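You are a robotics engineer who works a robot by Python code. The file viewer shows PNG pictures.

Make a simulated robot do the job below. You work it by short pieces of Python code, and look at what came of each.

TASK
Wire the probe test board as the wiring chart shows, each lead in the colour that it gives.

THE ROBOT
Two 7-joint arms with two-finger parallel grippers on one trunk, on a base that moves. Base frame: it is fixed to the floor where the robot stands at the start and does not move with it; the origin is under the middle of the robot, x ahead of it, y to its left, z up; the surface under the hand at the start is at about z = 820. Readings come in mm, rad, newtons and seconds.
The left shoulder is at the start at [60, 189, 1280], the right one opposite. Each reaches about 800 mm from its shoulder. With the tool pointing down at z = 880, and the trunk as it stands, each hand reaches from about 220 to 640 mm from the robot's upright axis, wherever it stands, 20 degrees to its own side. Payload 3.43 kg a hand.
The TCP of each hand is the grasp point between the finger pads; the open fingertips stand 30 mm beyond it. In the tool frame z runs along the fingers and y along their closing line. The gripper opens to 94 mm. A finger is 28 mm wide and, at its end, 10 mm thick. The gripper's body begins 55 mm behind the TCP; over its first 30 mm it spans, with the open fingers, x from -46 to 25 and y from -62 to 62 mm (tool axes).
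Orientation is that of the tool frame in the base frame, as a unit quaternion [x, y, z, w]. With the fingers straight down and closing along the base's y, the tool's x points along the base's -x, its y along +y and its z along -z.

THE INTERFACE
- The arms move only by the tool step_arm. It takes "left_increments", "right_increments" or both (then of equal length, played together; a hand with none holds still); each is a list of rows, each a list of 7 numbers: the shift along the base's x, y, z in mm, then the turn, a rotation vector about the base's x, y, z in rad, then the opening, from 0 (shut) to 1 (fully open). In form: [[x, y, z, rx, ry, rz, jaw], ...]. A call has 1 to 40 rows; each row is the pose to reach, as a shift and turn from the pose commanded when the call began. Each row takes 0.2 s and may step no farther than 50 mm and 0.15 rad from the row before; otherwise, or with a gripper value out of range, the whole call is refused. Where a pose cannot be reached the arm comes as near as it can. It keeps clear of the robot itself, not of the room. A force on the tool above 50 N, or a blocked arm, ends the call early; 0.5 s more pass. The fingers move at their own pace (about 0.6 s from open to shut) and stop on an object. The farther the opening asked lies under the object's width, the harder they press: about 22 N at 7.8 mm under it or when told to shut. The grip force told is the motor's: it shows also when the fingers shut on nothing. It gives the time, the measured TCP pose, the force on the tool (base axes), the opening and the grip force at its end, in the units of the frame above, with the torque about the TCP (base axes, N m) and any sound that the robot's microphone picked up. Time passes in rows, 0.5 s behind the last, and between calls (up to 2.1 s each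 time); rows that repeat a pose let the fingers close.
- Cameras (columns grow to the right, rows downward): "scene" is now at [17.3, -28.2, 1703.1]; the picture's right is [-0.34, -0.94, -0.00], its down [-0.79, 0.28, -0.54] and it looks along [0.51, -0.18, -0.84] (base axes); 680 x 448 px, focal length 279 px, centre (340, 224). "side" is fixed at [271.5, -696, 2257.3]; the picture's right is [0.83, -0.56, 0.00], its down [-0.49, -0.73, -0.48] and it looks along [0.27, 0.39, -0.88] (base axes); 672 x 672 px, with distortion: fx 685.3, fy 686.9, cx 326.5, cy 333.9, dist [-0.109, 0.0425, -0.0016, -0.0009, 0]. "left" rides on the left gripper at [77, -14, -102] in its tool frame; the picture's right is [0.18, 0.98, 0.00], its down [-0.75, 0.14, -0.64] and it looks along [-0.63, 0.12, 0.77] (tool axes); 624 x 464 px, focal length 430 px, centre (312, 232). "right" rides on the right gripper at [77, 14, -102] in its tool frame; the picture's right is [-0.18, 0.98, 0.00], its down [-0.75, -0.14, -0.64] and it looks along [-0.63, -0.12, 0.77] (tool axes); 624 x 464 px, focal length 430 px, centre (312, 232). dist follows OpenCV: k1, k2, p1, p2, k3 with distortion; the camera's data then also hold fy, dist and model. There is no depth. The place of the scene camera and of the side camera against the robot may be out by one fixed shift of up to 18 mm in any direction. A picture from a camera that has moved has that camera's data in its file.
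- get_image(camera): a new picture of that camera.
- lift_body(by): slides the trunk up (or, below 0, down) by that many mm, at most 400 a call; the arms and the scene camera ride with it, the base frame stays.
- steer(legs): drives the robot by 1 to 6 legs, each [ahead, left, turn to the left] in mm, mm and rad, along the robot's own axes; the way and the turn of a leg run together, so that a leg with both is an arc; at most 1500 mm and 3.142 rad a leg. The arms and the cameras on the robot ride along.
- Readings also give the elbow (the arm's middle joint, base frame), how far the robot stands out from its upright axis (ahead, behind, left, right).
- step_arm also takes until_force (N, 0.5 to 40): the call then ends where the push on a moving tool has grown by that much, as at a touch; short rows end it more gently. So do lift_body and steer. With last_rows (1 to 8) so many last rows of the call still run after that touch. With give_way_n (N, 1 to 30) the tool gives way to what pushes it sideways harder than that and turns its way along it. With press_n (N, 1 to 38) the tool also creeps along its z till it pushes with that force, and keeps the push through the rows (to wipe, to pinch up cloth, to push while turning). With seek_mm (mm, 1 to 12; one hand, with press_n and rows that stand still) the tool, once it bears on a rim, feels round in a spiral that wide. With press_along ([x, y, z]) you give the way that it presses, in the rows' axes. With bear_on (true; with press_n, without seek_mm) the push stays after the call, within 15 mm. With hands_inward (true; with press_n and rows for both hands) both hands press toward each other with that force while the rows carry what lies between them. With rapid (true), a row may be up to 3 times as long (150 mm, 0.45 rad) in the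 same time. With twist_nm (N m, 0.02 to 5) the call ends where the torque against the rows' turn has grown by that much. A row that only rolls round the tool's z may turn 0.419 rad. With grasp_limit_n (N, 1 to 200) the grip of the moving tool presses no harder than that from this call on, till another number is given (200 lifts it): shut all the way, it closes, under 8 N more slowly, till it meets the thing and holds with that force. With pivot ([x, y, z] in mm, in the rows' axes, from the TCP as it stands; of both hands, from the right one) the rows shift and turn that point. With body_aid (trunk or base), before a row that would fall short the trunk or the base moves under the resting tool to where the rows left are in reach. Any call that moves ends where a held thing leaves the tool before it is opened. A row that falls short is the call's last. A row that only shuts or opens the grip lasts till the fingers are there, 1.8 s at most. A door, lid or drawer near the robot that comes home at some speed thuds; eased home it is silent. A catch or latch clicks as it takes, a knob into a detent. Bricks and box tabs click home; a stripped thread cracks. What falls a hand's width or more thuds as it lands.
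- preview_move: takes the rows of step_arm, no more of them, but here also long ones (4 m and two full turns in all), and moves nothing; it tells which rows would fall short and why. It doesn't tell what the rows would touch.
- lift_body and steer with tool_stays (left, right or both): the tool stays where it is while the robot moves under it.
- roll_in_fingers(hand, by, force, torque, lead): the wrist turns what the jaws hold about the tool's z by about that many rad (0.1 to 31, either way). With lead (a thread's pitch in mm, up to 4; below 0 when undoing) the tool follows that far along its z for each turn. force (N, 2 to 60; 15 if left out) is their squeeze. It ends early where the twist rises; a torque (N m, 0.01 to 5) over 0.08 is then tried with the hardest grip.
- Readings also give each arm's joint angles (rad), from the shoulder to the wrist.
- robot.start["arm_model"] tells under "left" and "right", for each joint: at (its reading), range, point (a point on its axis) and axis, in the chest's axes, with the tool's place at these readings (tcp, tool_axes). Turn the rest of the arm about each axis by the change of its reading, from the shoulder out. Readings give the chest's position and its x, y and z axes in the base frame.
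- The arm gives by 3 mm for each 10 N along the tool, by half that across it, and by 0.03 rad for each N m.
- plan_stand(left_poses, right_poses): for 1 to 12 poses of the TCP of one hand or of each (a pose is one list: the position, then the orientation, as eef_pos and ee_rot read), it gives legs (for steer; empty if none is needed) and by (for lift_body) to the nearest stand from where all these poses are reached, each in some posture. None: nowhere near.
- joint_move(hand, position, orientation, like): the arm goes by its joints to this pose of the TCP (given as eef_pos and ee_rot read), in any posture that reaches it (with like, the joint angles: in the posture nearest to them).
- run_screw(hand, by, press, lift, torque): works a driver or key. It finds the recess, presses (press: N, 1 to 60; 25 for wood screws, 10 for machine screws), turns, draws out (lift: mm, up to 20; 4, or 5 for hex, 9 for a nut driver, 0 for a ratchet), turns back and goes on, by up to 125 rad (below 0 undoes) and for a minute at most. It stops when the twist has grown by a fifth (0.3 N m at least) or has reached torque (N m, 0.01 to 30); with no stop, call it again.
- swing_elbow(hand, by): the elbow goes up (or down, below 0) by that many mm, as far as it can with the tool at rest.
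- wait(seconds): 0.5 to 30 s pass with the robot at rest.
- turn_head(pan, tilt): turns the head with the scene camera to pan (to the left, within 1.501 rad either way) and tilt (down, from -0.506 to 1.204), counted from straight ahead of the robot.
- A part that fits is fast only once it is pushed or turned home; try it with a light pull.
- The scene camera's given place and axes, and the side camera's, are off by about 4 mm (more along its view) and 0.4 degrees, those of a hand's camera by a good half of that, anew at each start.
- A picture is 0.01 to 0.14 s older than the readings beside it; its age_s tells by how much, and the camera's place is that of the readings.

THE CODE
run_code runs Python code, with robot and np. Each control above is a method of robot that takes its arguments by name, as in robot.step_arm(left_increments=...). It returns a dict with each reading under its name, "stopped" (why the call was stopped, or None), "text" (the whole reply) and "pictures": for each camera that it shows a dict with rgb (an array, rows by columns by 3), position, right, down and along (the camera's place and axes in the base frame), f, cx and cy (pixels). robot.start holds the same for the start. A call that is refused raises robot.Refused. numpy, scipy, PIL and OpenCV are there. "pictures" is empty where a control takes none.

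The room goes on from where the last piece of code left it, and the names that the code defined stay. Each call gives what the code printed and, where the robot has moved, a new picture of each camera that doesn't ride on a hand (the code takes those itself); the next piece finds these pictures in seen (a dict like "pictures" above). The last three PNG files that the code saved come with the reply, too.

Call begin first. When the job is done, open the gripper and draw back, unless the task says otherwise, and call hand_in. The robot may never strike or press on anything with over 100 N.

Request:
begin()

```text
The code runs in /workdir/runs/start0.
time_s: 0.0
left_eef_pos: [413.1, 15.1, 1189.6]
left_ee_rot: [-0.001, 1.0, 0.001, -0.001]
left_ft_force: [0.2, 0.3, 0.8]
left_ft_torque: [-0.01, -0.01, -0.03]
left_gripper_width: 93.9
left_gripper_force: 0.1
left_joint angles: [-0.454, 0.394, 0.103, 1.801, 0.002, 0.843, 0.452]
left_elbow: [209.8, 115.5, 1546.3]
right_eef_pos: [293.0, -291.0, 1259.3]
right_ee_rot: [0.0, 1.0, -0.001, -0.001]
right_ft_force: [-0.9, 0.0, -0.4]
right_ft_torque: [0.01, 0.03, -0.02]
right_gripper_width: 94.0
right_gripper_force: 0.1
right_joint angles: [0.415, -0.148, 0.168, 2.176, 0.0, 0.946, -0.415]
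right_elbow: [71.5, -195.6, 1595.7]
trunk travel left (down, up): [-852.0, 138.0]
robot x, y, heading: [-0.0, 1.8, 0.002]
stands out: [466.0, 230.0, 276.0, 354.0]
chest position: [1.8, -0.8, 1279.3]
chest axes: [[1.0, 0.0, -0.0009], [0.0, 1.0, 0.0007], [0.0009, -0.0007, 1.0]]
head pan, tilt: [-0.344, 0.995]
at 0 s; pictures: scene, side
```

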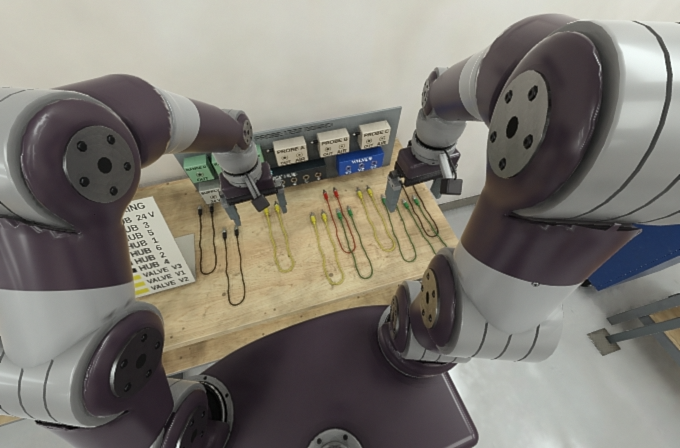

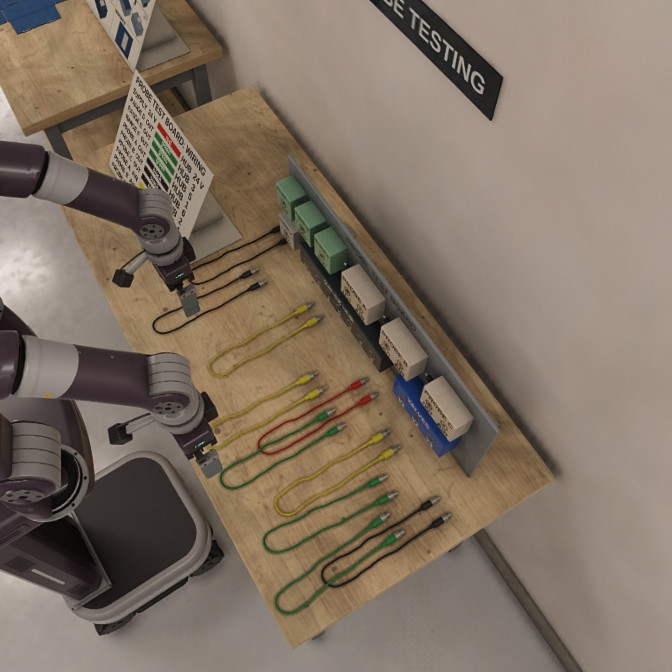

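```python
import numpy as np, cv2, json
from PIL import Image
print(robot.start.keys())
print({k:v for k,v in robot.start.items() if k not in('pictures','text')})
for c in ['left','right']:
    r=robot.get_image(camera=c)
    print(r.keys())
    p=r['pictures'][c]
    print({k:v for k,v in p.items() if k!='rgb'})
    Image.fromarray(p['rgb']).save(f'{c}.png')
for c,p in robot.start['pictures'].items():
    print(c,{k:v for k,v in p.items() if k!='rgb'})
```

```text
dict_keys(['stopped', 'text', 'time_s', 'left_eef_pos', 'left_ee_rot', 'left_ft_force', 'left_ft_torque', 'left_gripper_width', 'left_gripper_force', 'left_joint angles', 'left_elbow', 'right_eef_pos', 'right_ee_rot', 'right_ft_force', 'right_ft_torque', 'right_gripper_width', 'right_gripper_force', 'right_joint angles', 'right_elbow', 'trunk travel left (down, up)', 'robot x, y, heading', 'stands out', 'chest position', 'chest axes', 'head pan, tilt', 'pictures', 'arm_model'])
{'stopped': None, 'time_s': 0.0, 'left_eef_pos': [413.1, 15.1, 1189.6], 'left_ee_rot': [-0.001, 1.0, 0.001, -0.001], 'left_ft_force': [0.2, 0.3, 0.8], 'left_ft_torque': [-0.01, -0.01, -0.03], 'left_gripper_width': 93.9, 'left_gripper_force': 0.1, 'left_joint angles': [-0.454, 0.394, 0.103, 1.801, 0.002, 0.843, 0.452], 'left_elbow': [209.8, 115.5, 1546.3], 'right_eef_pos': [293.0, -291.0, 1259.3], 'right_ee_rot': [0.0, 1.0, -0.001, -0.001], 'right_ft_force': [-0.9, 0.0, -0.4], 'right_ft_torque': [0.01, 0.03, -0.02], 'right_gripper_width': 94.0, 'right_gripper_force': 0.1, 'right_joint angles': [0.415, -0.148, 0.168, 2.176, 0.0, 0.946, -0.415], 'right_elbow': [71.5, -195.6, 1595.7], 'trunk travel left (down, up)': [-852.0, 138.0], 'robot x, y, heading': [-0.0, 1.8, 0.002], 'stands out': [466.0, 230.0, 276.0, 354.0], 'chest position': [1.8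, -0.8, 1279.3], 'chest axes': [[1.0, 0.0, -0.0009], [0.0, 1.0, 0.0007], [0.0009, -0.0007, 1.0]], 'head pan, tilt': [-0.344, 0.995], 'arm_model': {'left': {'at': [-0.45379, 0.39375, 0.10332, 1.80048, 0.00122, 0.84282, 0.45274], 'range': [[-2.25147, 2.25147], [-0.31416, 2.70526], [-0.45379, 1.65806], [0.03491, 2.56563], [-2.86234, 2.86234], [-2.00713, 0.95993], [-3.00197, 3.00197]], 'point': [[58.9, 189.6, -99.7], [58.8, 189.7, 0.3], [113.4, 163.1, 147.0], [208.7, 116.6, 270.1], [287.6, 78.1, 238.7], [411.3, 17.8, 116.6], [411.4, 17.6, 46.6]], 'axis': [[-0.0009, 0.0007, 1.0], [0.4384, 0.8988, -0.0002], [0.4384, 0.8988, -0.0002], [0.4384, 0.8988, -0.0002], [-0.6724, 0.3281, 0.6635], [0.4377, 0.8991, -0.0011], [-0.0018, 0.0021, 1.0]], 'slides': [False, False, False, False, False, False, False], 'tcp': [411.6, 17.4, -88.4], 'tool_axes': [[-1.0, 0.0004, -0.0018], [0.0004, 1.0, -0.0021], [0.0018, -0.0021, -1.0]]}, 'right': {'at': [0.41504, -0.148, 0.16685, 2.17677, -0.00017, 0.94597, -0.41504], 'range': [[-2.25147, 2.25147], [-0.31416, 2.70526], [-0.45379, 1.65806], [0.03491, 2.56563], [-2.86234, 2.86234], [-2.00713, 0.95993], [-3.00197, 3.00197]], 'point': [[58.9, -188.0, -99.4], [58.8, -188.0, 0.6], [37.2, -178.4, 157.6], [71.5, -193.5, 315.7], [154.4, -230.0, 293.3], [291.0, -290.2, 185.9], [291.0, -290.3, 115.9]], 'axis': [[0.0009, -0.0007, -1.0], [0.4032, 0.9151, -0.0002], [0.4032, 0.9151, -0.0002], [0.4032, 0.9151, -0.0002], [0.7427, -0.3274, -0.5841], [0.4032, 0.9151, -0.0004], [0.0009, -0.0008, -1.0]], 'slides': [False, False, False, False, False, False, False], 'tcp': [291.2, -290.4, -19.1], 'tool_axes': [[-1.0, 0.0, -0.0009], [0.0, 1.0, -0.0008], [0.0009, -0.0008, -1.0]]}}}
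dict_keys(['stopped', 'text', 'taken', 'pictures'])
{'position': array([ 336.9,    1.7, 1292. ]), 'right': array([-1.858e-01,  9.826e-01, -5.000e-04]), 'down': array([0.7541, 0.1429, 0.641 ]), 'along': array([ 0.6299,  0.1187, -0.7675]), 'f': 430.2, 'cx': 312.0, 'cy': 232.0, 'age_s': 0.033}
dict_keys(['stopped', 'text', 'taken', 'pictures'])
{'position': array([ 218.4, -276.4, 1360.6]), 'right': array([ 1.844e-01,  9.828e-01, -4.000e-04]), 'down': array([ 0.7543, -0.1412,  0.6411]), 'along': array([ 0.6301, -0.1186, -0.7675]), 'f': 430.2, 'cx': 312.0, 'cy': 232.0, 'age_s': 0.038}
scene {'position': array([  17.3,  -28.2, 1703.1]), 'right': array([-3.363e-01, -9.418e-01, -3.000e-04]), 'down': array([-0.7903,  0.2824, -0.5438]), 'along': array([ 0.5122, -0.1826, -0.8392]), 'f': 279.4, 'cx': 340.0, 'cy': 224.0, 'age_s': 0.041}
right {'position': array([ 218.4, -276.4, 1360.6]), 'right': array([ 1.844e-01,  9.828e-01, -4.000e-04]), 'down': array([ 0.7543, -0.1412,  0.6411]), 'along': array([ 0.6301, -0.1186, -0.7675]), 'f': 430.2, 'cx': 312.0, 'cy': 232.0, 'age_s': 0.038}
left {'position': array([ 336.9,    1.7, 1292. ]), 'right': array([-1.858e-01,  9.826e-01, -5.000e-04]), 'down': array([0.7541, 0.1429, 0.641 ]), 'along': array([ 0.6299,  0.1187, -0.7675]), 'f': 430.2, 'cx': 312.0, 'cy': 232.0, 'age_s': 0.033}
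side {'position': array([ 271.5, -696. , 2257.3]), 'right': array([ 0.8281, -0.5605,  0.    ]), 'down': array([-0.4932, -0.7286, -0.4752]), 'along': array([ 0.2664,  0.3936, -0.8799]), 'f': 685.3, 'cx': 326.5, 'cy': 333.9, 'fy': 686.9, 'dist': array([-0.109 ,  0.0425, -0.0016, -0.0009,  0.    ]), 'model': 'radial', 'age_s': 0.112}
at 0 s; pictures: left.png, right.png
```

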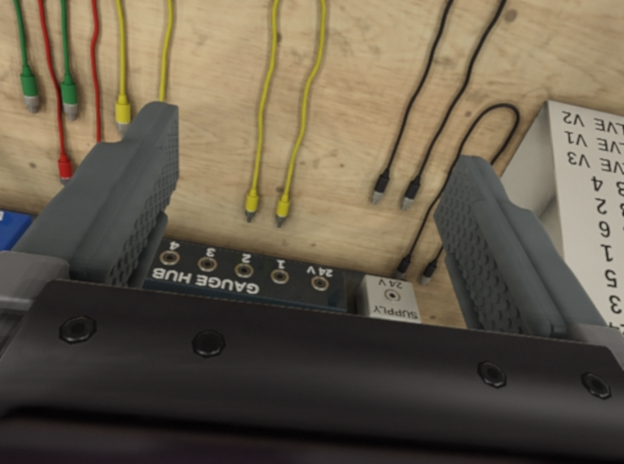

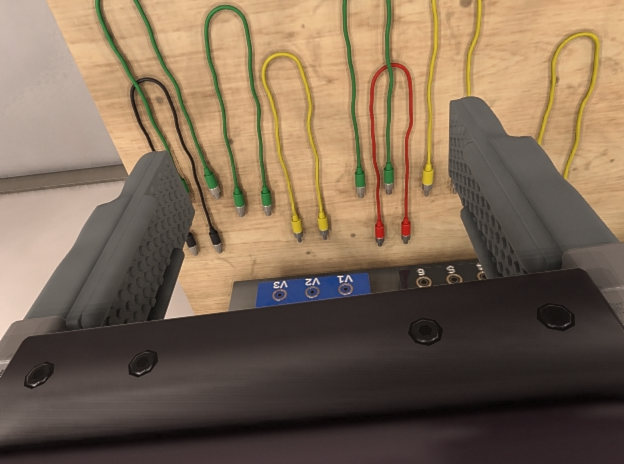

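```python
from scipy.spatial.transform import Rotation as Rot
def save(p,name,scale=1,crop=None,rot=False):
    im=p['rgb'] if isinstance(p,dict) else p
    if crop is not None:
        x0,y0,x1,y1=crop; im=im[y0:y1,x0:x1]
    if scale!=1: im=cv2.resize(im,None,fx=scale,fy=scale,interpolation=cv2.INTER_CUBIC)
    if rot: im=im[::-1,::-1]
    Image.fromarray(np.ascontiguousarray(im)).save(name)
def pic(c):
    return robot.get_image(camera=c)['pictures'][c]
def ray(p,u,v):
    if 'dist' in p:
        K=np.array([[p['f'],0,p['cx']],[0,p['fy'],p['cy']],[0,0,1]])
        x,y=cv2.undistortPoints(np.array([[[u,v]]],float),K,np.array(p['dist']))[0,0]
    else:
        x=(u-p['cx'])/p['f']; y=(v-p['cy'])/p['f']
    d=np.array(p['along'])+x*np.array(p['right'])+y*np.array(p['down'])
    return np.array(p['position'],float), d/np.linalg.norm(d)
def onz(p,u,v,z):
    o,d=ray(p,u,v); return o+d*(z-o[2])/d[2]
def onplane(p,u,v,p0,n):
    o,d=ray(p,u,v); return o+d*np.dot(np.array(p0)-o,n)/np.dot(d,n)
def proj(p,X):
    X=np.array(X,float)-p['position']
    z=X@p['along']; x=X@p['right']/z; y=X@p['down']/z
    if 'dist' in p:
        k1,k2,p1,p2,k3=p['dist']; r2=x*x+y*y
        f=1+k1*r2+k2*r2**2+k3*r2**3
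        x,y=x*f+2*p1*x*y+p2*(r2+2*x*x), y*f+p1*(r2+2*y*y)+2*p2*x*y
        return np.array([p['cx']+p['f']*x,p['cy']+p['fy']*y]).T
    return np.array([p['cx']+p['f']*x,p['cy']+p['f']*y]).T
def tri(obs):
    A=np.zeros((3,3));b=np.zeros(3)
    for p,u,v in obs:
        o,d=ray(p,u,v); M=np.eye(3)-np.outer(d,d); A+=M; b+=M@o
    X=np.linalg.solve(A,b)
    return X,[np.round(proj(p,X)-[u,v],1) for p,u,v in obs]
S0=robot.start['pictures']
save(S0['side'],'a.png',4,(80,50,300,300))
save(S0['side'],'b.png',3,(230,140,530,500))
save(S0['scene'],'c.png',3,(100,80,480,330))
```

```text
at 0 s; pictures: a.png, b.png, c.png
```

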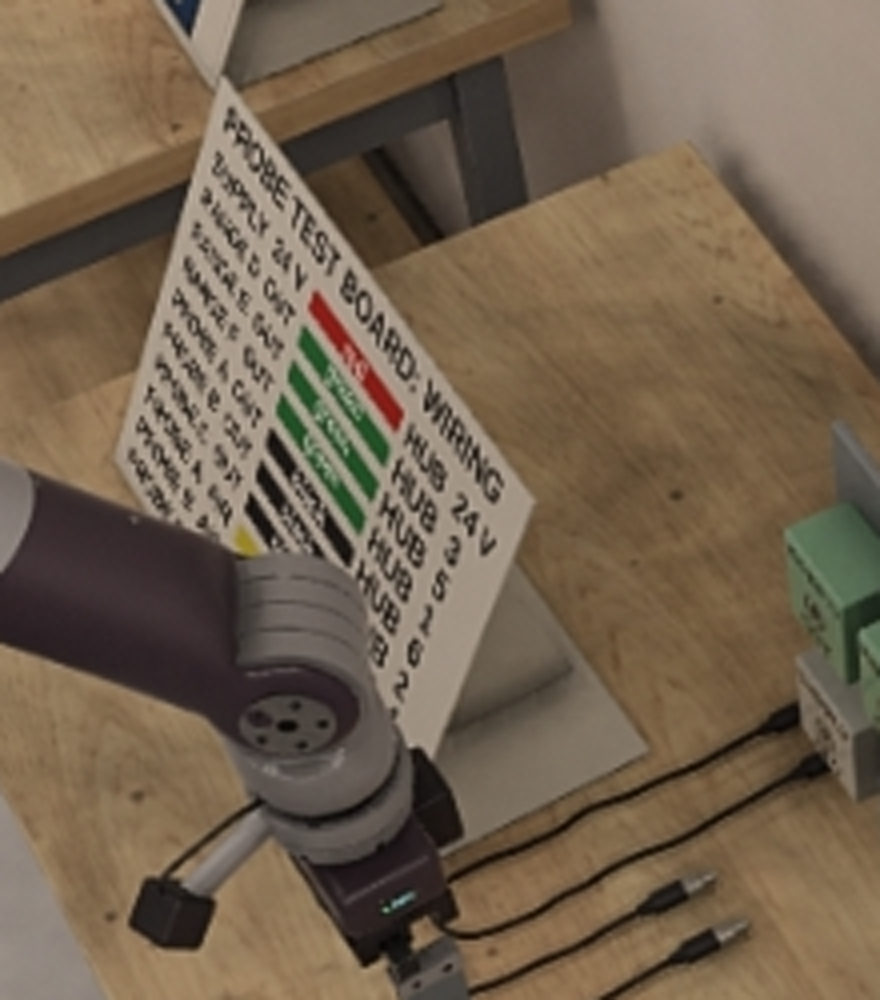

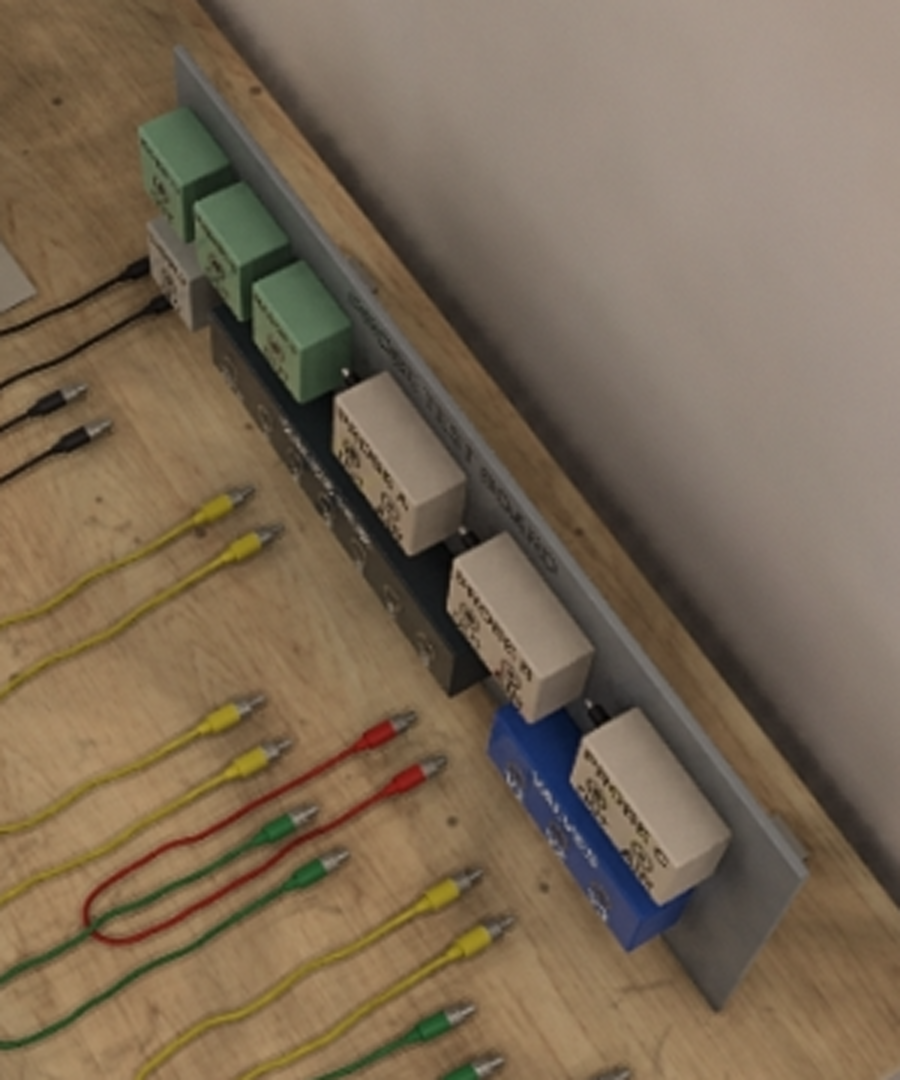

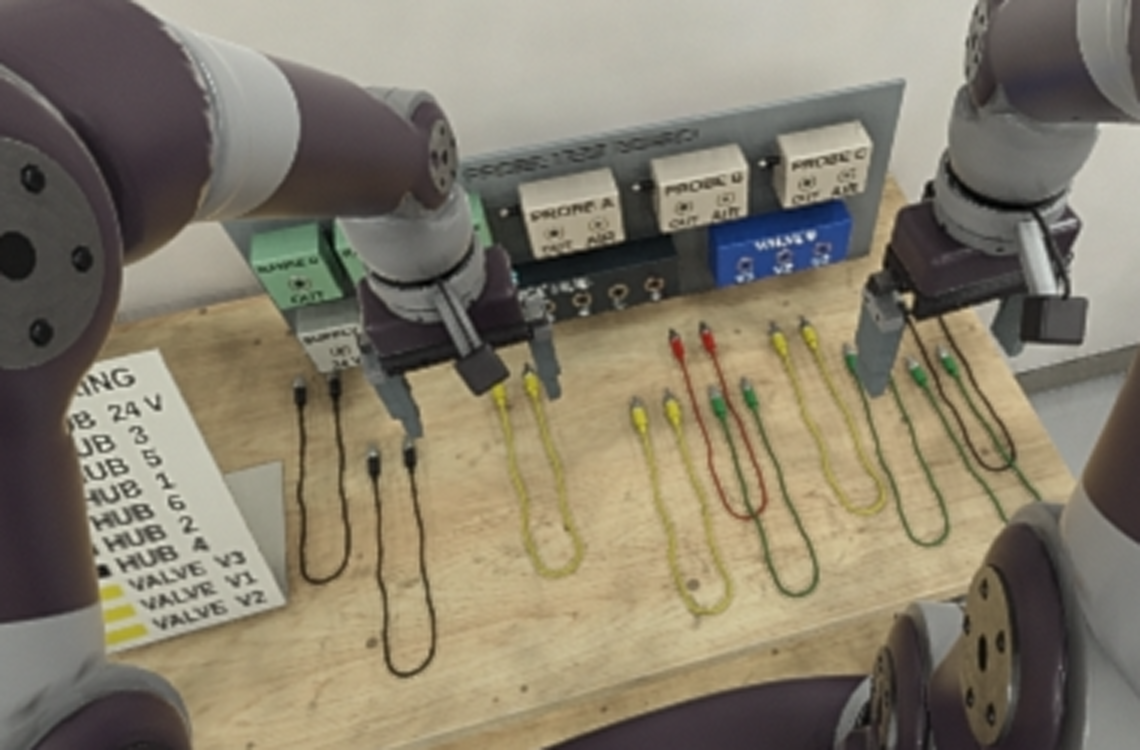

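```python
np.set_printoptions(precision=3,suppress=True,linewidth=150)
sd=S0['side'];sc=S0['scene'];L0=S0['left'];R0=S0['right']
for n,(u,v) in dict(tabFR=(296,647),tabBR=(556,479),tabBL=(252,87),brdR=(469,476),chartbase=(242,238),red1=(358,385),red2=(367,399),blk1=(245,274),blk2=(255,286),blkR=(428,504),blkR2=(441,520),grloop=(285,612)).items():
    print(n,onz(sd,u,v,820))
print('V1',tri([(sd,230+516/3,140+778/3),(sc,100+744/3,80+266/3),(R0,346,289)]))
print('V3',tri([(sd,230+598/3,140+900/3),(sc,100+823/3,80+248/3),(R0,279,295)]))
print('C air',tri([(sd,230+640/3,140+857/3),(sc,100+848/3,80+175/3)]))
print('A out',tri([(sd,230+350/3,140+456/3),(sc,100+554/3,80+233/3)]))
print('D out',tri([(sd,230+161/3,140+188/3),(sc,100+300/3,80+284/3)]))
print('top R',tri([(sd,230+802/3,140+877/3),(sc,100+905/3,80+80/3)]))
print('chart TR',tri([(sd,80+533/4,50+500/4),(sc,100+160/3,80+350/3)]))
print('supply',tri([(L0,392,295),(sc,100+341/3,80+351/3)]))
```

```text
tabFR [ 269.503 -593.32   820.   ]
tabBR [ 919.286 -629.456  820.   ]
tabBL [993.016 769.231 820.   ]
brdR [ 766.538 -514.897  820.   ]
chartbase [683.308 302.226 820.   ]
red1 [ 691.989 -203.663  820.   ]
red2 [ 688.85  -243.502  820.   ]
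blk1 [632.919 202.314 820.   ]
blk2 [635.311 157.831 820.   ]
blkR [ 655.59  -512.754  820.   ]
blkR2 [ 657.311 -555.402  820.   ]
grloop [ 287.192 -526.072  820.   ]
V1 (array([ 725.552, -315.238,  905.895]), [array([0.6, 0.6]), array([0.3, 1.9]), array([1.5, 4.7])])
V3 (array([ 716.015, -421.192,  910.388]), [array([0.4, 0.6]), array([0.2, 2.1]), array([1. , 5.2])])
C air (array([ 714.286, -437.776, 1036.286]), [array([-0. , -0.1]), array([0., 0.])])
A out (array([ 733.651,  -88.997, 1036.806]), [array([ 0.1, -1.2]), array([0.6, 0.5])])
D out (array([ 750.429,  184.891, 1037.393]), [array([-0. , -0.7]), array([0.5, 0.3])])
top R (array([ 757.994, -518.658, 1114.732]), [array([ 0. , -0.4]), array([0.1, 0.1])])
chart TR (array([ 637.225,  290.221, 1103.697]), [array([-0.1, -0.5]), array([0.4, 0.2])])
supply (array([789.349, 202.102, 871.32 ]), [array([-3. ,  5.2]), array([-0.2,  2.3])])
at 0 s; pictures: none, as the robot has not moved
```

```python
ST=dict(robot.start)
JAW={'left':1.0,'right':1.0}
def upd(r):
    for k,v in r.items():
        if k not in('pictures',): ST[k]=v
    return r
def pose(h):
    return np.array(ST[h+'_eef_pos'],float), Rot.from_quat(ST[h+'_ee_rot'])
RD=Rot.from_quat([0,1,0,0])
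def ori(pitch,yaw=0,roll=0):
    # pitch: fingers tilted forward from straight down (deg); yaw about base z; roll about heading axis
    return Rot.from_euler('z',yaw,degrees=True)*Rot.from_euler('x',roll,degrees=True)*Rot.from_euler('y',-pitch,degrees=True)*RD
def show(r,hs=('left','right')):
    print('t',r.get('time_s'),'stopped',r.get('stopped'))
    for h in hs:
        if h+'_eef_pos' in r:
            R=Rot.from_quat(r[h+'_ee_rot'])*RD.inv()
            e=R.as_euler('yxz',degrees=True)
            print(' ',h,r[h+'_eef_pos'],'pitch %.1f roll %.1f yaw %.1f'%(-e[0],e[1],e[2]),'F',r[h+'_ft_force'],'T',r[h+'_ft_torque'],'w',r[h+'_gripper_width'],'g',r[h+'_gripper_force'])
    for k in r:
        if 'sound' in k or 'heard' in k: print('  ',k,r[k])
def mkrows(h,wps,step=30,rstep=0.12):
    # wps: list of (pos or None, Rot or None, jaw or None)
    p0,R0=pose(h); rows=[]; pc,Rc,jc=p0,R0,JAW[h]
    for w in wps:
        p,R,j=(list(w)+[None,None])[:3]
        p=pc if p is None else np.array(p,float); R=Rc if R is None else R; j=jc if j is None else j
        dr=(R*Rc.inv()).as_rotvec()
        n=max(1,int(np.ceil(max(np.linalg.norm(p-pc)/step,np.linalg.norm(dr)/rstep))))
        for i in range(1,n+1):
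            s=i/n
            Ri=Rot.from_rotvec(dr*s)*Rc
            rows.append(list(pc+(p-pc)*s-p0)+list((Ri*R0.inv()).as_rotvec())+[j])
        pc,Rc,jc=p,R,j
    return [[float(x) for x in r] for r in rows],jc
def go(h,wps,step=30,rstep=0.12,quiet=False,**kw):
    rows,j=mkrows(h,wps,step,rstep)
    assert len(rows)<=40,len(rows)
    r=upd(robot.step_arm(**{h+'_increments':rows},**kw)); JAW[h]=j
    if not quiet or r['stopped']: show(r,(h,))
    return r
def prev(h,wps):
    rows,j=mkrows(h,wps,200,0.5)
    r=robot.preview_move(**{h+'_increments':rows}); print(r['text']); return r
prev('left',[((450,60,1120),ori(60))])
prev('right',[((450,-330,1120),ori(60))])
```

```text
every row is in reach
every row is in reach
at 0 s; pictures: scene, side
```

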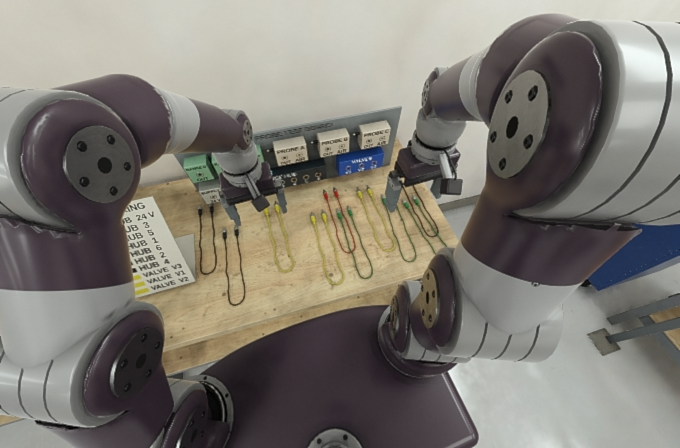

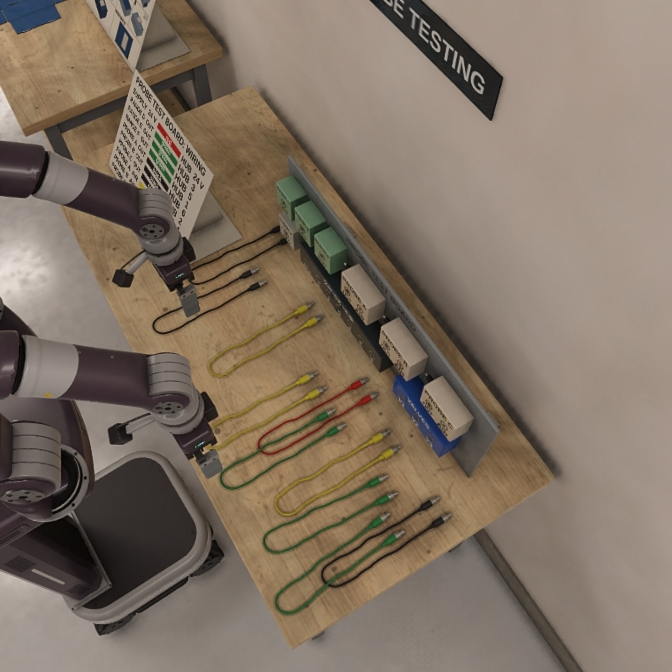

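```python
go('left',[((500,90,1120),ori(60))])
go('right',[((500,-300,1120),ori(60))])
PL1=pic('left');PR1=pic('right')
save(PL1,'a.png',2,rot=True);save(PR1,'b.png',2,rot=True)
print(ST['text'])
```

```text
t 2.9 stopped None
  left [502.1, 90.3, 1120.2] pitch 60.0 roll 0.3 yaw 0.0 F [0.4, 0.0, -0.3] T [0.01, 0.0, 0.0] w 93.9 g 0.0
t 5.2 stopped None
  right [500.1, -301.8, 1120.2] pitch 60.0 roll 0.1 yaw 0.2 F [0.6, -0.3, -0.7] T [-0.01, -0.01, 0.06] w 94.0 g 0.0
time_s: 5.2
left_eef_pos: [502.4, 90.0, 1119.9]
left_ee_rot: [0.001, 0.866, 0.002, 0.5]
left_ft_force: [-0.5, -0.4, 0.0]
left_ft_torque: [0.0, 0.04, 0.0]
left_gripper_width: 93.9
left_gripper_force: 0.1
left_joint angles: [-0.356, -0.253, 1.431, 1.468, -2.574, 0.604, 2.84]
left_elbow: [174.1, 144.9, 1442.9]
right_eef_pos: [500.1, -301.8, 1120.2]
right_ee_rot: [-0.001, 0.866, 0.002, 0.5]
right_ft_force: [0.6, -0.3, -0.7]
right_ft_torque: [-0.01, -0.01, 0.06]
right_gripper_width: 94.0
right_gripper_force: 0.0
right_joint angles: [0.407, -0.126, 1.272, 1.56, 2.548, 0.667, -2.866]
right_elbow: [185.8, -241.3, 1451.4]
right joints allow a turn about the tool's z of: [6.109, -0.175]
trunk travel left (down, up): [-852.0, 138.0]
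robot x, y, heading: [-0.0, 1.8, 0.002]
stands out: [534.0, 230.0, 272.0, 364.0]
chest position: [1.8, -0.7, 1260.8]
chest axes: [[1.0, -0.0001, -0.0013], [0.0001, 1.0, 0.0006], [0.0013, -0.0006, 1.0]]
head pan, tilt: [-0.344, 0.995]
at 5 s; pictures: scene, side, a.png, b.png
```

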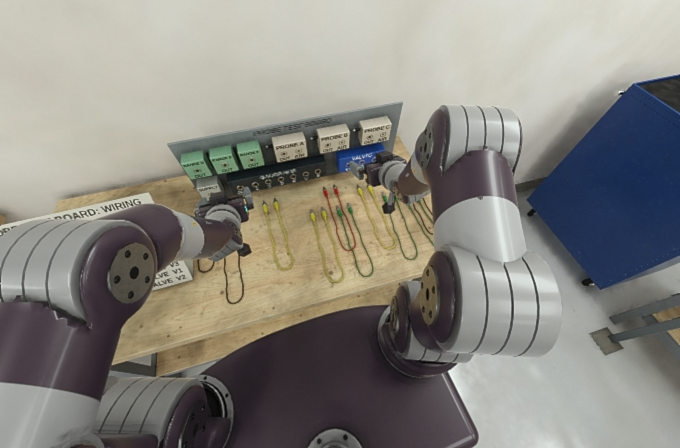

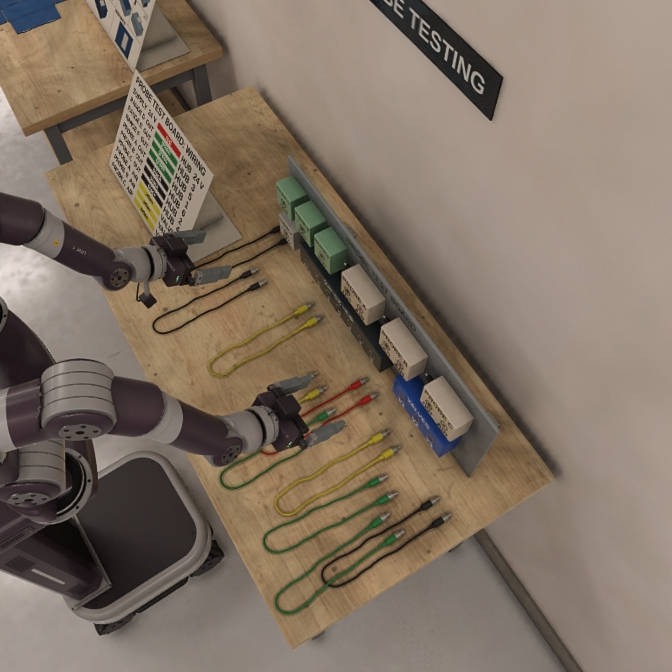

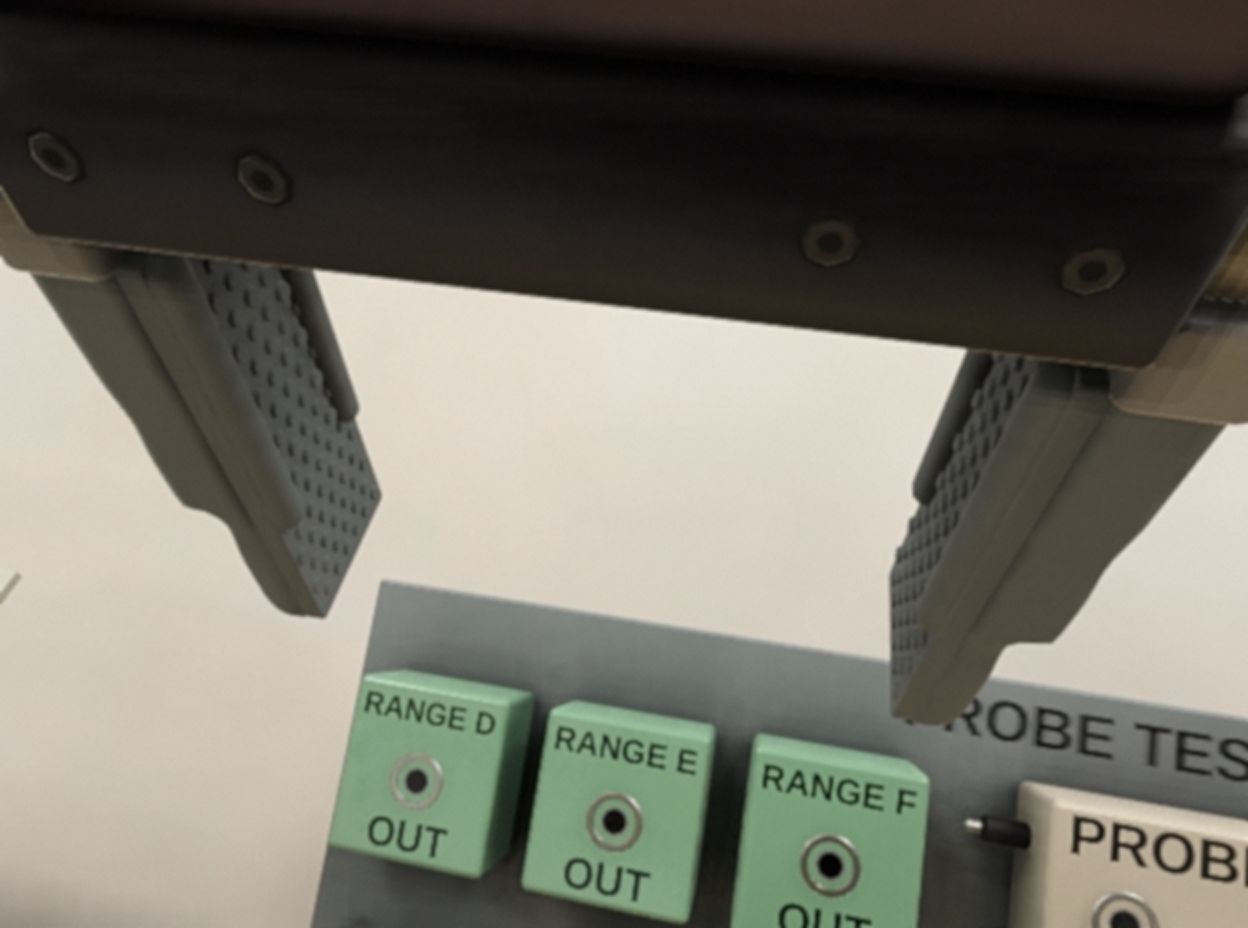

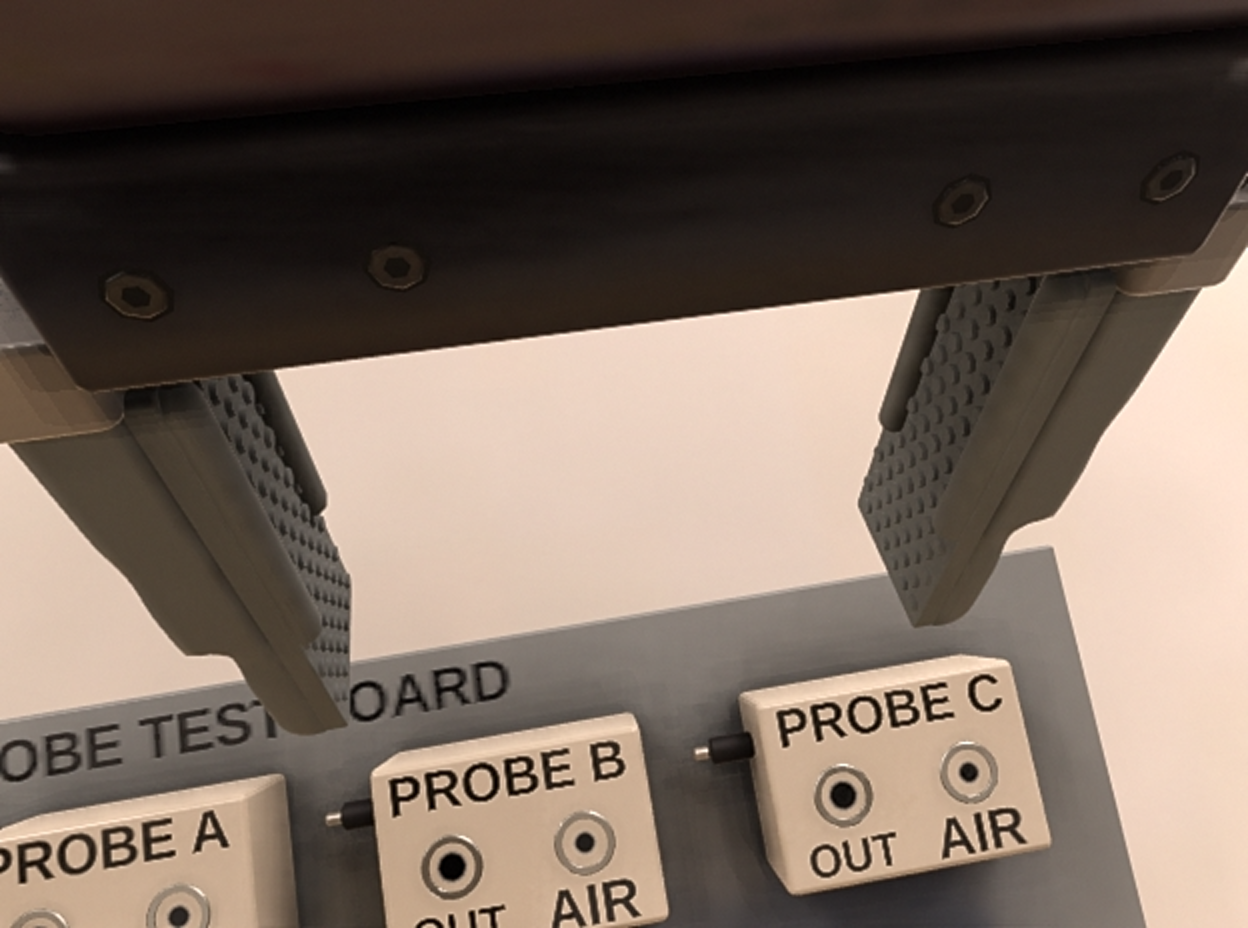

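```python
AM=robot.start['arm_model']
def fk(h,q,chest=None,axes=None,pts=False):
    m=AM[h]; R=np.eye(3); t=np.zeros(3); P=[]
    for i in range(7):
        a=np.array(m['axis'][i]);a=a/np.linalg.norm(a);p=np.array(m['point'][i])
        P.append(R@p+t)
        Ri=Rot.from_rotvec(a*(q[i]-m['at'][i])).as_matrix()
        t=R@(p-Ri@p)+t; R=R@Ri
    tcp=R@np.array(m['tcp'])+t; Rt=R@np.array(m['tool_axes']).T
    c=np.array(ST['chest position'] if chest is None else chest); A=np.array(ST['chest axes'] if axes is None else axes).T
    if pts: return [A@x+c for x in P+[tcp]]
    return A@tcp+c, Rot.from_matrix(A@Rt)
for h in('left','right'):
    p,R=fk(h,ST[h+'_joint angles']); print(p,R.as_quat(),pose(h)[0])
from scipy.optimize import least_squares
def ik(h,p,R,q0,chest=None,w=0.02):
    rg=np.array(AM[h]['range']); q0=np.clip(q0,rg[:,0]+.03,rg[:,1]-.03)
    def f(q):
        pp,RR=fk(h,q,chest); return np.r_[(pp-p),300*(RR*R.inv()).as_rotvec(),w*(q-q0)*10]
    s=least_squares(f,q0,bounds=(rg[:,0]+.02,rg[:,1]-.02))
    return s.x,np.linalg.norm(s.fun[:6])
for h,y in(('left',100),('right',-300)):
  for cz in (1280,1180):
    for pit in (0,30,45):
        for x,z in((620,850),(700,925),(700,1060)):
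            q,e=ik(h,np.array([x,y,z]),ori(pit),np.array([0,.8,.5,1.2,0,0,0]),chest=[2,0,cz])
            print(h,cz,pit,x,z,q.round(2),round(e,1))
sd=seen['side']
src=np.float32([[135.5,69],[213.5,175],[189,241],[109,164]])
save(sd,'a.png',6,(100,60,230,260))
```

```text
[ 500.412   92.21  1120.264] [-0.     0.865  0.001  0.502] [ 502.4   90.  1119.9]
[ 499.849 -300.759 1120.177] [-0.001  0.865  0.001  0.502] [ 500.1 -301.8 1120.2]
left 1280 0 620 850 [-0.16  1.88 -0.22  0.51 -0.    0.94  0.16] 15.0
left 1280 0 700 925 [-0.14  1.72 -0.22  0.57 -0.    0.94  0.14] 61.5
left 1280 0 700 1060 [-0.14  1.37 -0.22  0.89 -0.    0.94  0.14] 64.0
left 1280 30 620 850 [-0.19  1.54 -0.    1.17  0.92 -0.12 -0.74] 0.0
left 1280 30 700 925 [-0.17  1.48  0.17  0.62 -0.23  0.37  0.36] 0.0
left 1280 30 700 1060 [-0.17  1.07  0.26  0.85 -0.19  0.46  0.31] 0.0
left 1280 45 620 850 [-0.21  1.36  0.49  0.94  0.35 -0.45 -0.17] 0.0
left 1280 45 700 925 [-0.18  1.44  0.11  0.97  0.68 -0.2  -0.55] 0.0
left 1280 45 700 1060 [-0.18  1.13 -0.02  1.33  1.05 -0.15 -0.92] 0.0
left 1180 0 620 850 [-0.16  1.56 -0.22  0.85 -0.    0.94  0.16] 4.2
left 1180 0 700 925 [-0.14  1.45 -0.22  0.81 -0.    0.94  0.14] 60.3
left 1180 0 700 1060 [-0.14  1.14 -0.22  1.06 -0.    0.94  0.14] 83.9
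left 1180 30 620 850 [-0.19  1.26 -0.05  1.46  1.14 -0.11 -0.97] 0.0
left 1180 30 700 925 [-0.17  1.15  0.26  0.81 -0.21  0.42  0.33] 0.0
left 1180 30 700 1060 [-0.17  0.91  0.2   0.88 -0.14  0.64  0.26] 0.0
left 1180 45 620 850 [-0.21  0.99  0.57  1.2   0.37 -0.42 -0.19] 0.0
left 1180 45 700 925 [-0.18  1.18  0.06  1.24  0.86 -0.17 -0.72] 0.0
left 1180 45 700 1060 [-0.18  0.62  0.67  0.84 -0.51  0.26  0.62] 0.0
right 1280 0 620 850 [ 0.2   1.88 -0.22  0.5   0.    0.94 -0.2 ] 17.9
right 1280 0 700 925 [ 0.17  1.72 -0.22  0.56  0.    0.94 -0.17] 64.0
right 1280 0 700 1060 [ 0.17  1.37 -0.22  0.88  0.    0.94 -0.17] 66.2
right 1280 30 620 850 [ 0.24  1.57 -0.05  1.17 -1.16 -0.13  0.95] 0.0
right 1280 30 700 925 [ 0.21  1.66 -0.21  0.84 -2.84 -0.36  2.68] 0.5
right 1280 30 700 1060 [ 0.21  1.09  0.24  0.82  0.22  0.48 -0.38] 0.0
right 1280 45 620 850 [ 0.26  1.38  0.45  0.95 -0.45 -0.44  0.22] 0.0
right 1280 45 700 925 [ 0.22  1.48  0.05  0.98 -0.86 -0.21  0.69] 0.0
right 1280 45 700 1060 [ 0.22  1.15 -0.04  1.31 -1.25 -0.17  1.08] 0.0
right 1180 0 620 850 [ 0.2   1.56 -0.22  0.84  0.    0.94 -0.2 ] 6.7
right 1180 0 700 925 [ 0.17  1.46 -0.22  0.8   0.    0.94 -0.17] 62.6
right 1180 0 700 1060 [ 0.17  1.15 -0.22  1.05  0.    0.94 -0.17] 85.8
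right 1180 30 620 850 [ 0.24  1.28 -0.07  1.45 -1.38 -0.12  1.17] 0.0
right 1180 30 700 925 [ 0.21  1.17  0.25  0.78  0.24  0.44 -0.4 ] 0.0
right 1180 30 700 1060 [ 0.21  0.94  0.18  0.85  0.17  0.66 -0.31] 0.0
right 1180 45 620 850 [ 0.26  1.02  0.52  1.21 -0.47 -0.42  0.24] 0.0
right 1180 45 700 925 [ 0.22  1.21  0.01  1.24 -1.04 -0.18  0.88] 0.0
right 1180 45 700 1060 [ 0.22  0.96 -0.08  1.37 -2.23 -0.2   2.08] 0.0
at 5 s; pictures: a.png
```

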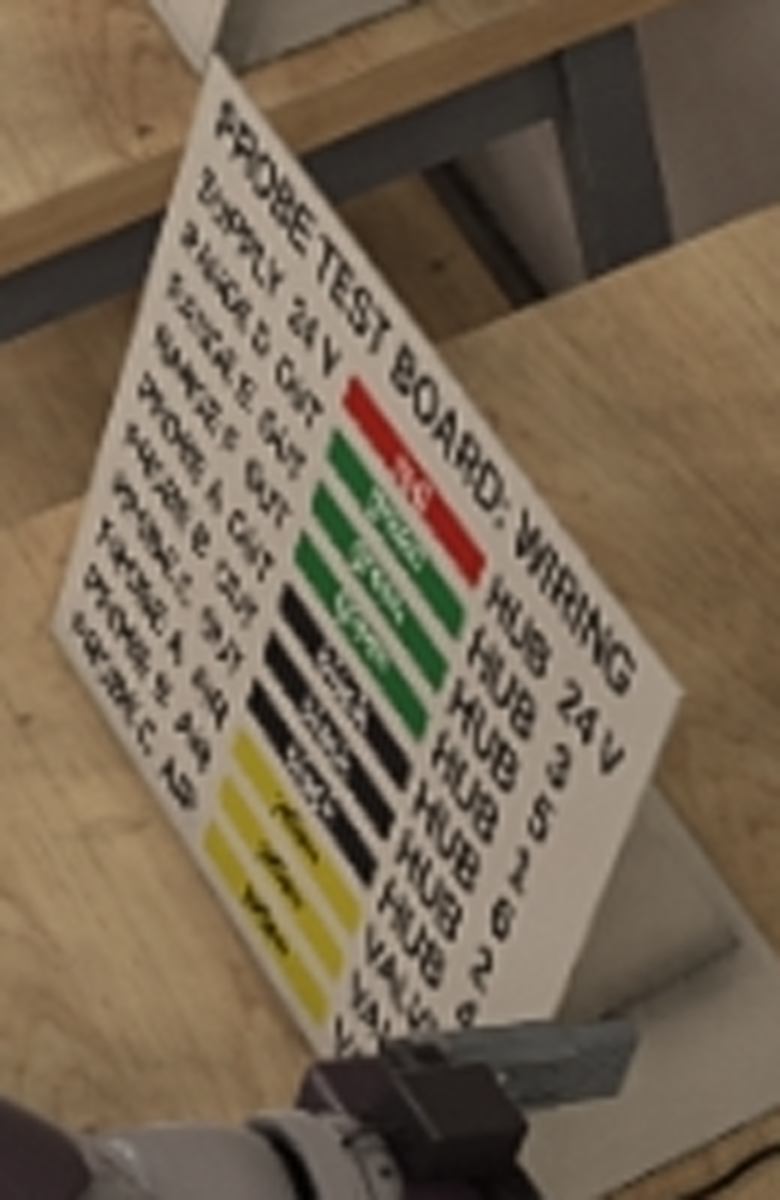

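```python
prev('left',[((400,120,1160),ori(55,10)),((370,340,1160),ori(45,25))])
go('left',[((400,120,1160),ori(55,10)),((370,340,1160),ori(45,25))])
print(ST['left_joint angles'])
P=pic('left');save(P,'a.png',2,rot=True)
```

```text
left hand would fall short: row 3 (row 3: joint 2, 5, 7 at its end (1 is at the shoulder); short by 73.0 mm and 0.105 rad; another posture of the arm reaches the last pose; with body_aid the robot looks for a place from which the rows are in reach)
t 7.8 stopped None
  left [377.6, 269.7, 1161.4] pitch 48.2 roll 0.2 yaw 19.9 F [-1.2, -1.0, -0.5] T [0.07, 0.0, 0.01] w 93.9 g 0.0
[0.169, -0.33, 0.801, 2.325, -2.864, 0.504, 3.014]
at 8 s; pictures: scene, side, a.png
```

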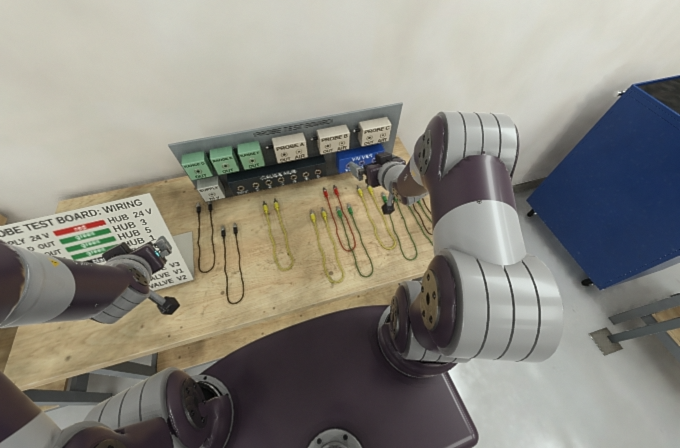

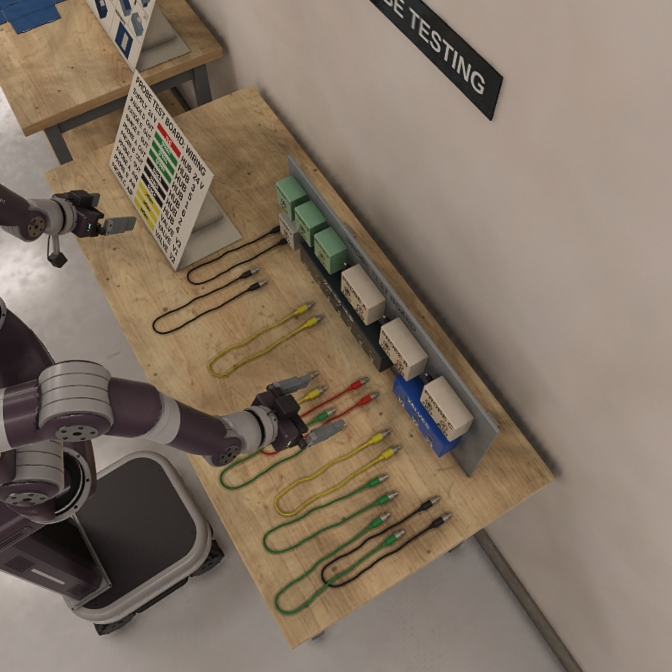

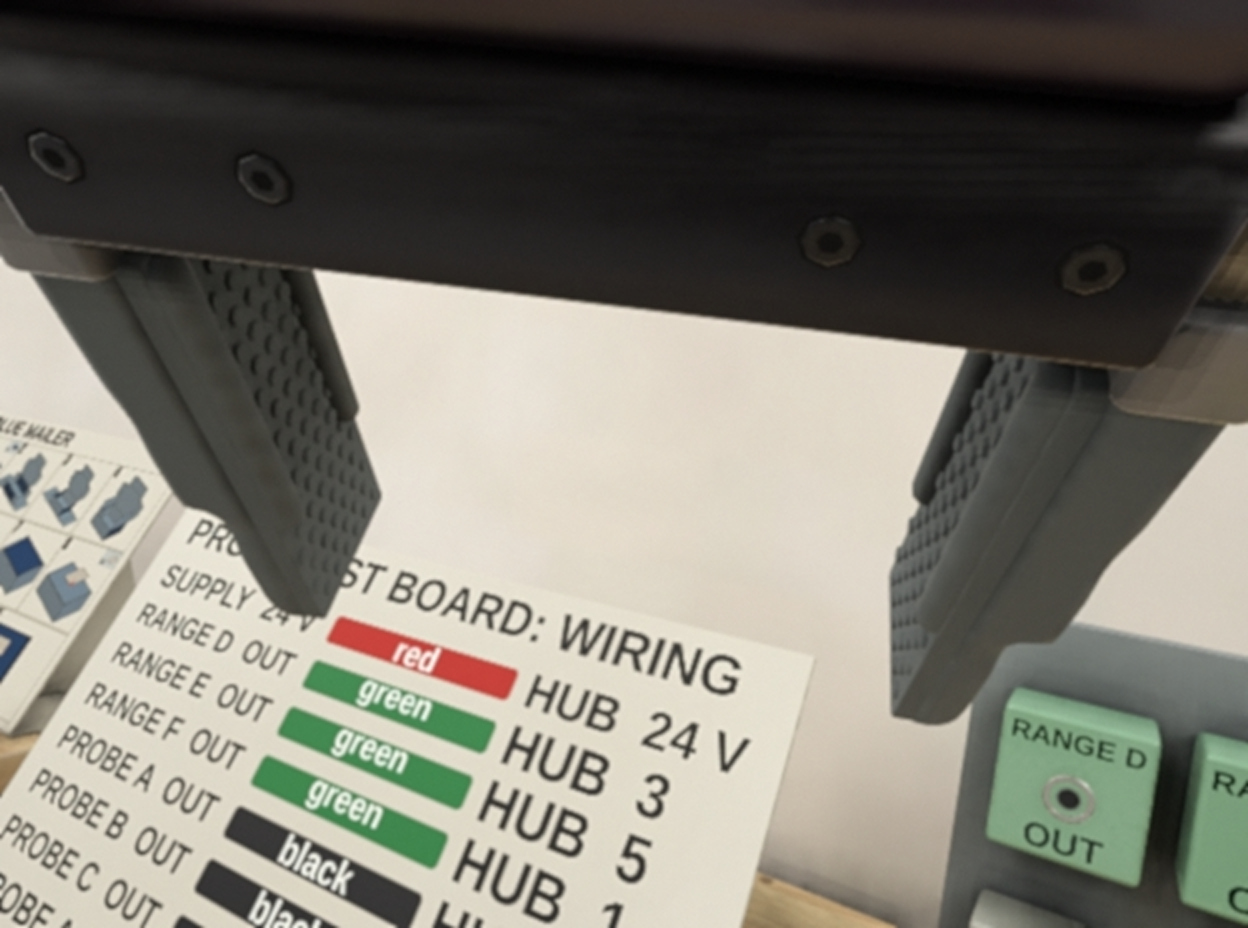

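```python
def jm(h,p,R,q0=None):
    if q0 is None: q0=np.array([0,.6,.3,1.5,0,.6,0])
    q,e=ik(h,np.array(p,float),R,np.array(q0,float)); print('ik',q.round(2),round(e,1))
    r=upd(robot.joint_move(hand=h,position=[float(x) for x in p],orientation=[float(x) for x in R.as_quat()],like=[float(x) for x in q]))
    show(r,(h,)); print(r[h+'_joint angles']); return r
jm('left',(400,360,1190),ori(20,25),[.4,.3,.3,1.8,0,.7,0])
P=pic('left');save(P,'a.png',2,rot=True)
```

```text
ik [ 0.47  0.06  0.34  2.    0.03  0.4  -0.06] 0.0
t 11.7 stopped None
  left [399.8, 360.1, 1190.2] pitch 20.0 roll 0.2 yaw 25.0 F [-0.2, -0.5, -0.5] T [-0.03, 0.02, 0.01] w 93.9 g 0.1
[0.473, 0.01, 0.414, 1.96, 0.026, 0.412, -0.058]
at 12 s; pictures: scene, side, a.png
```

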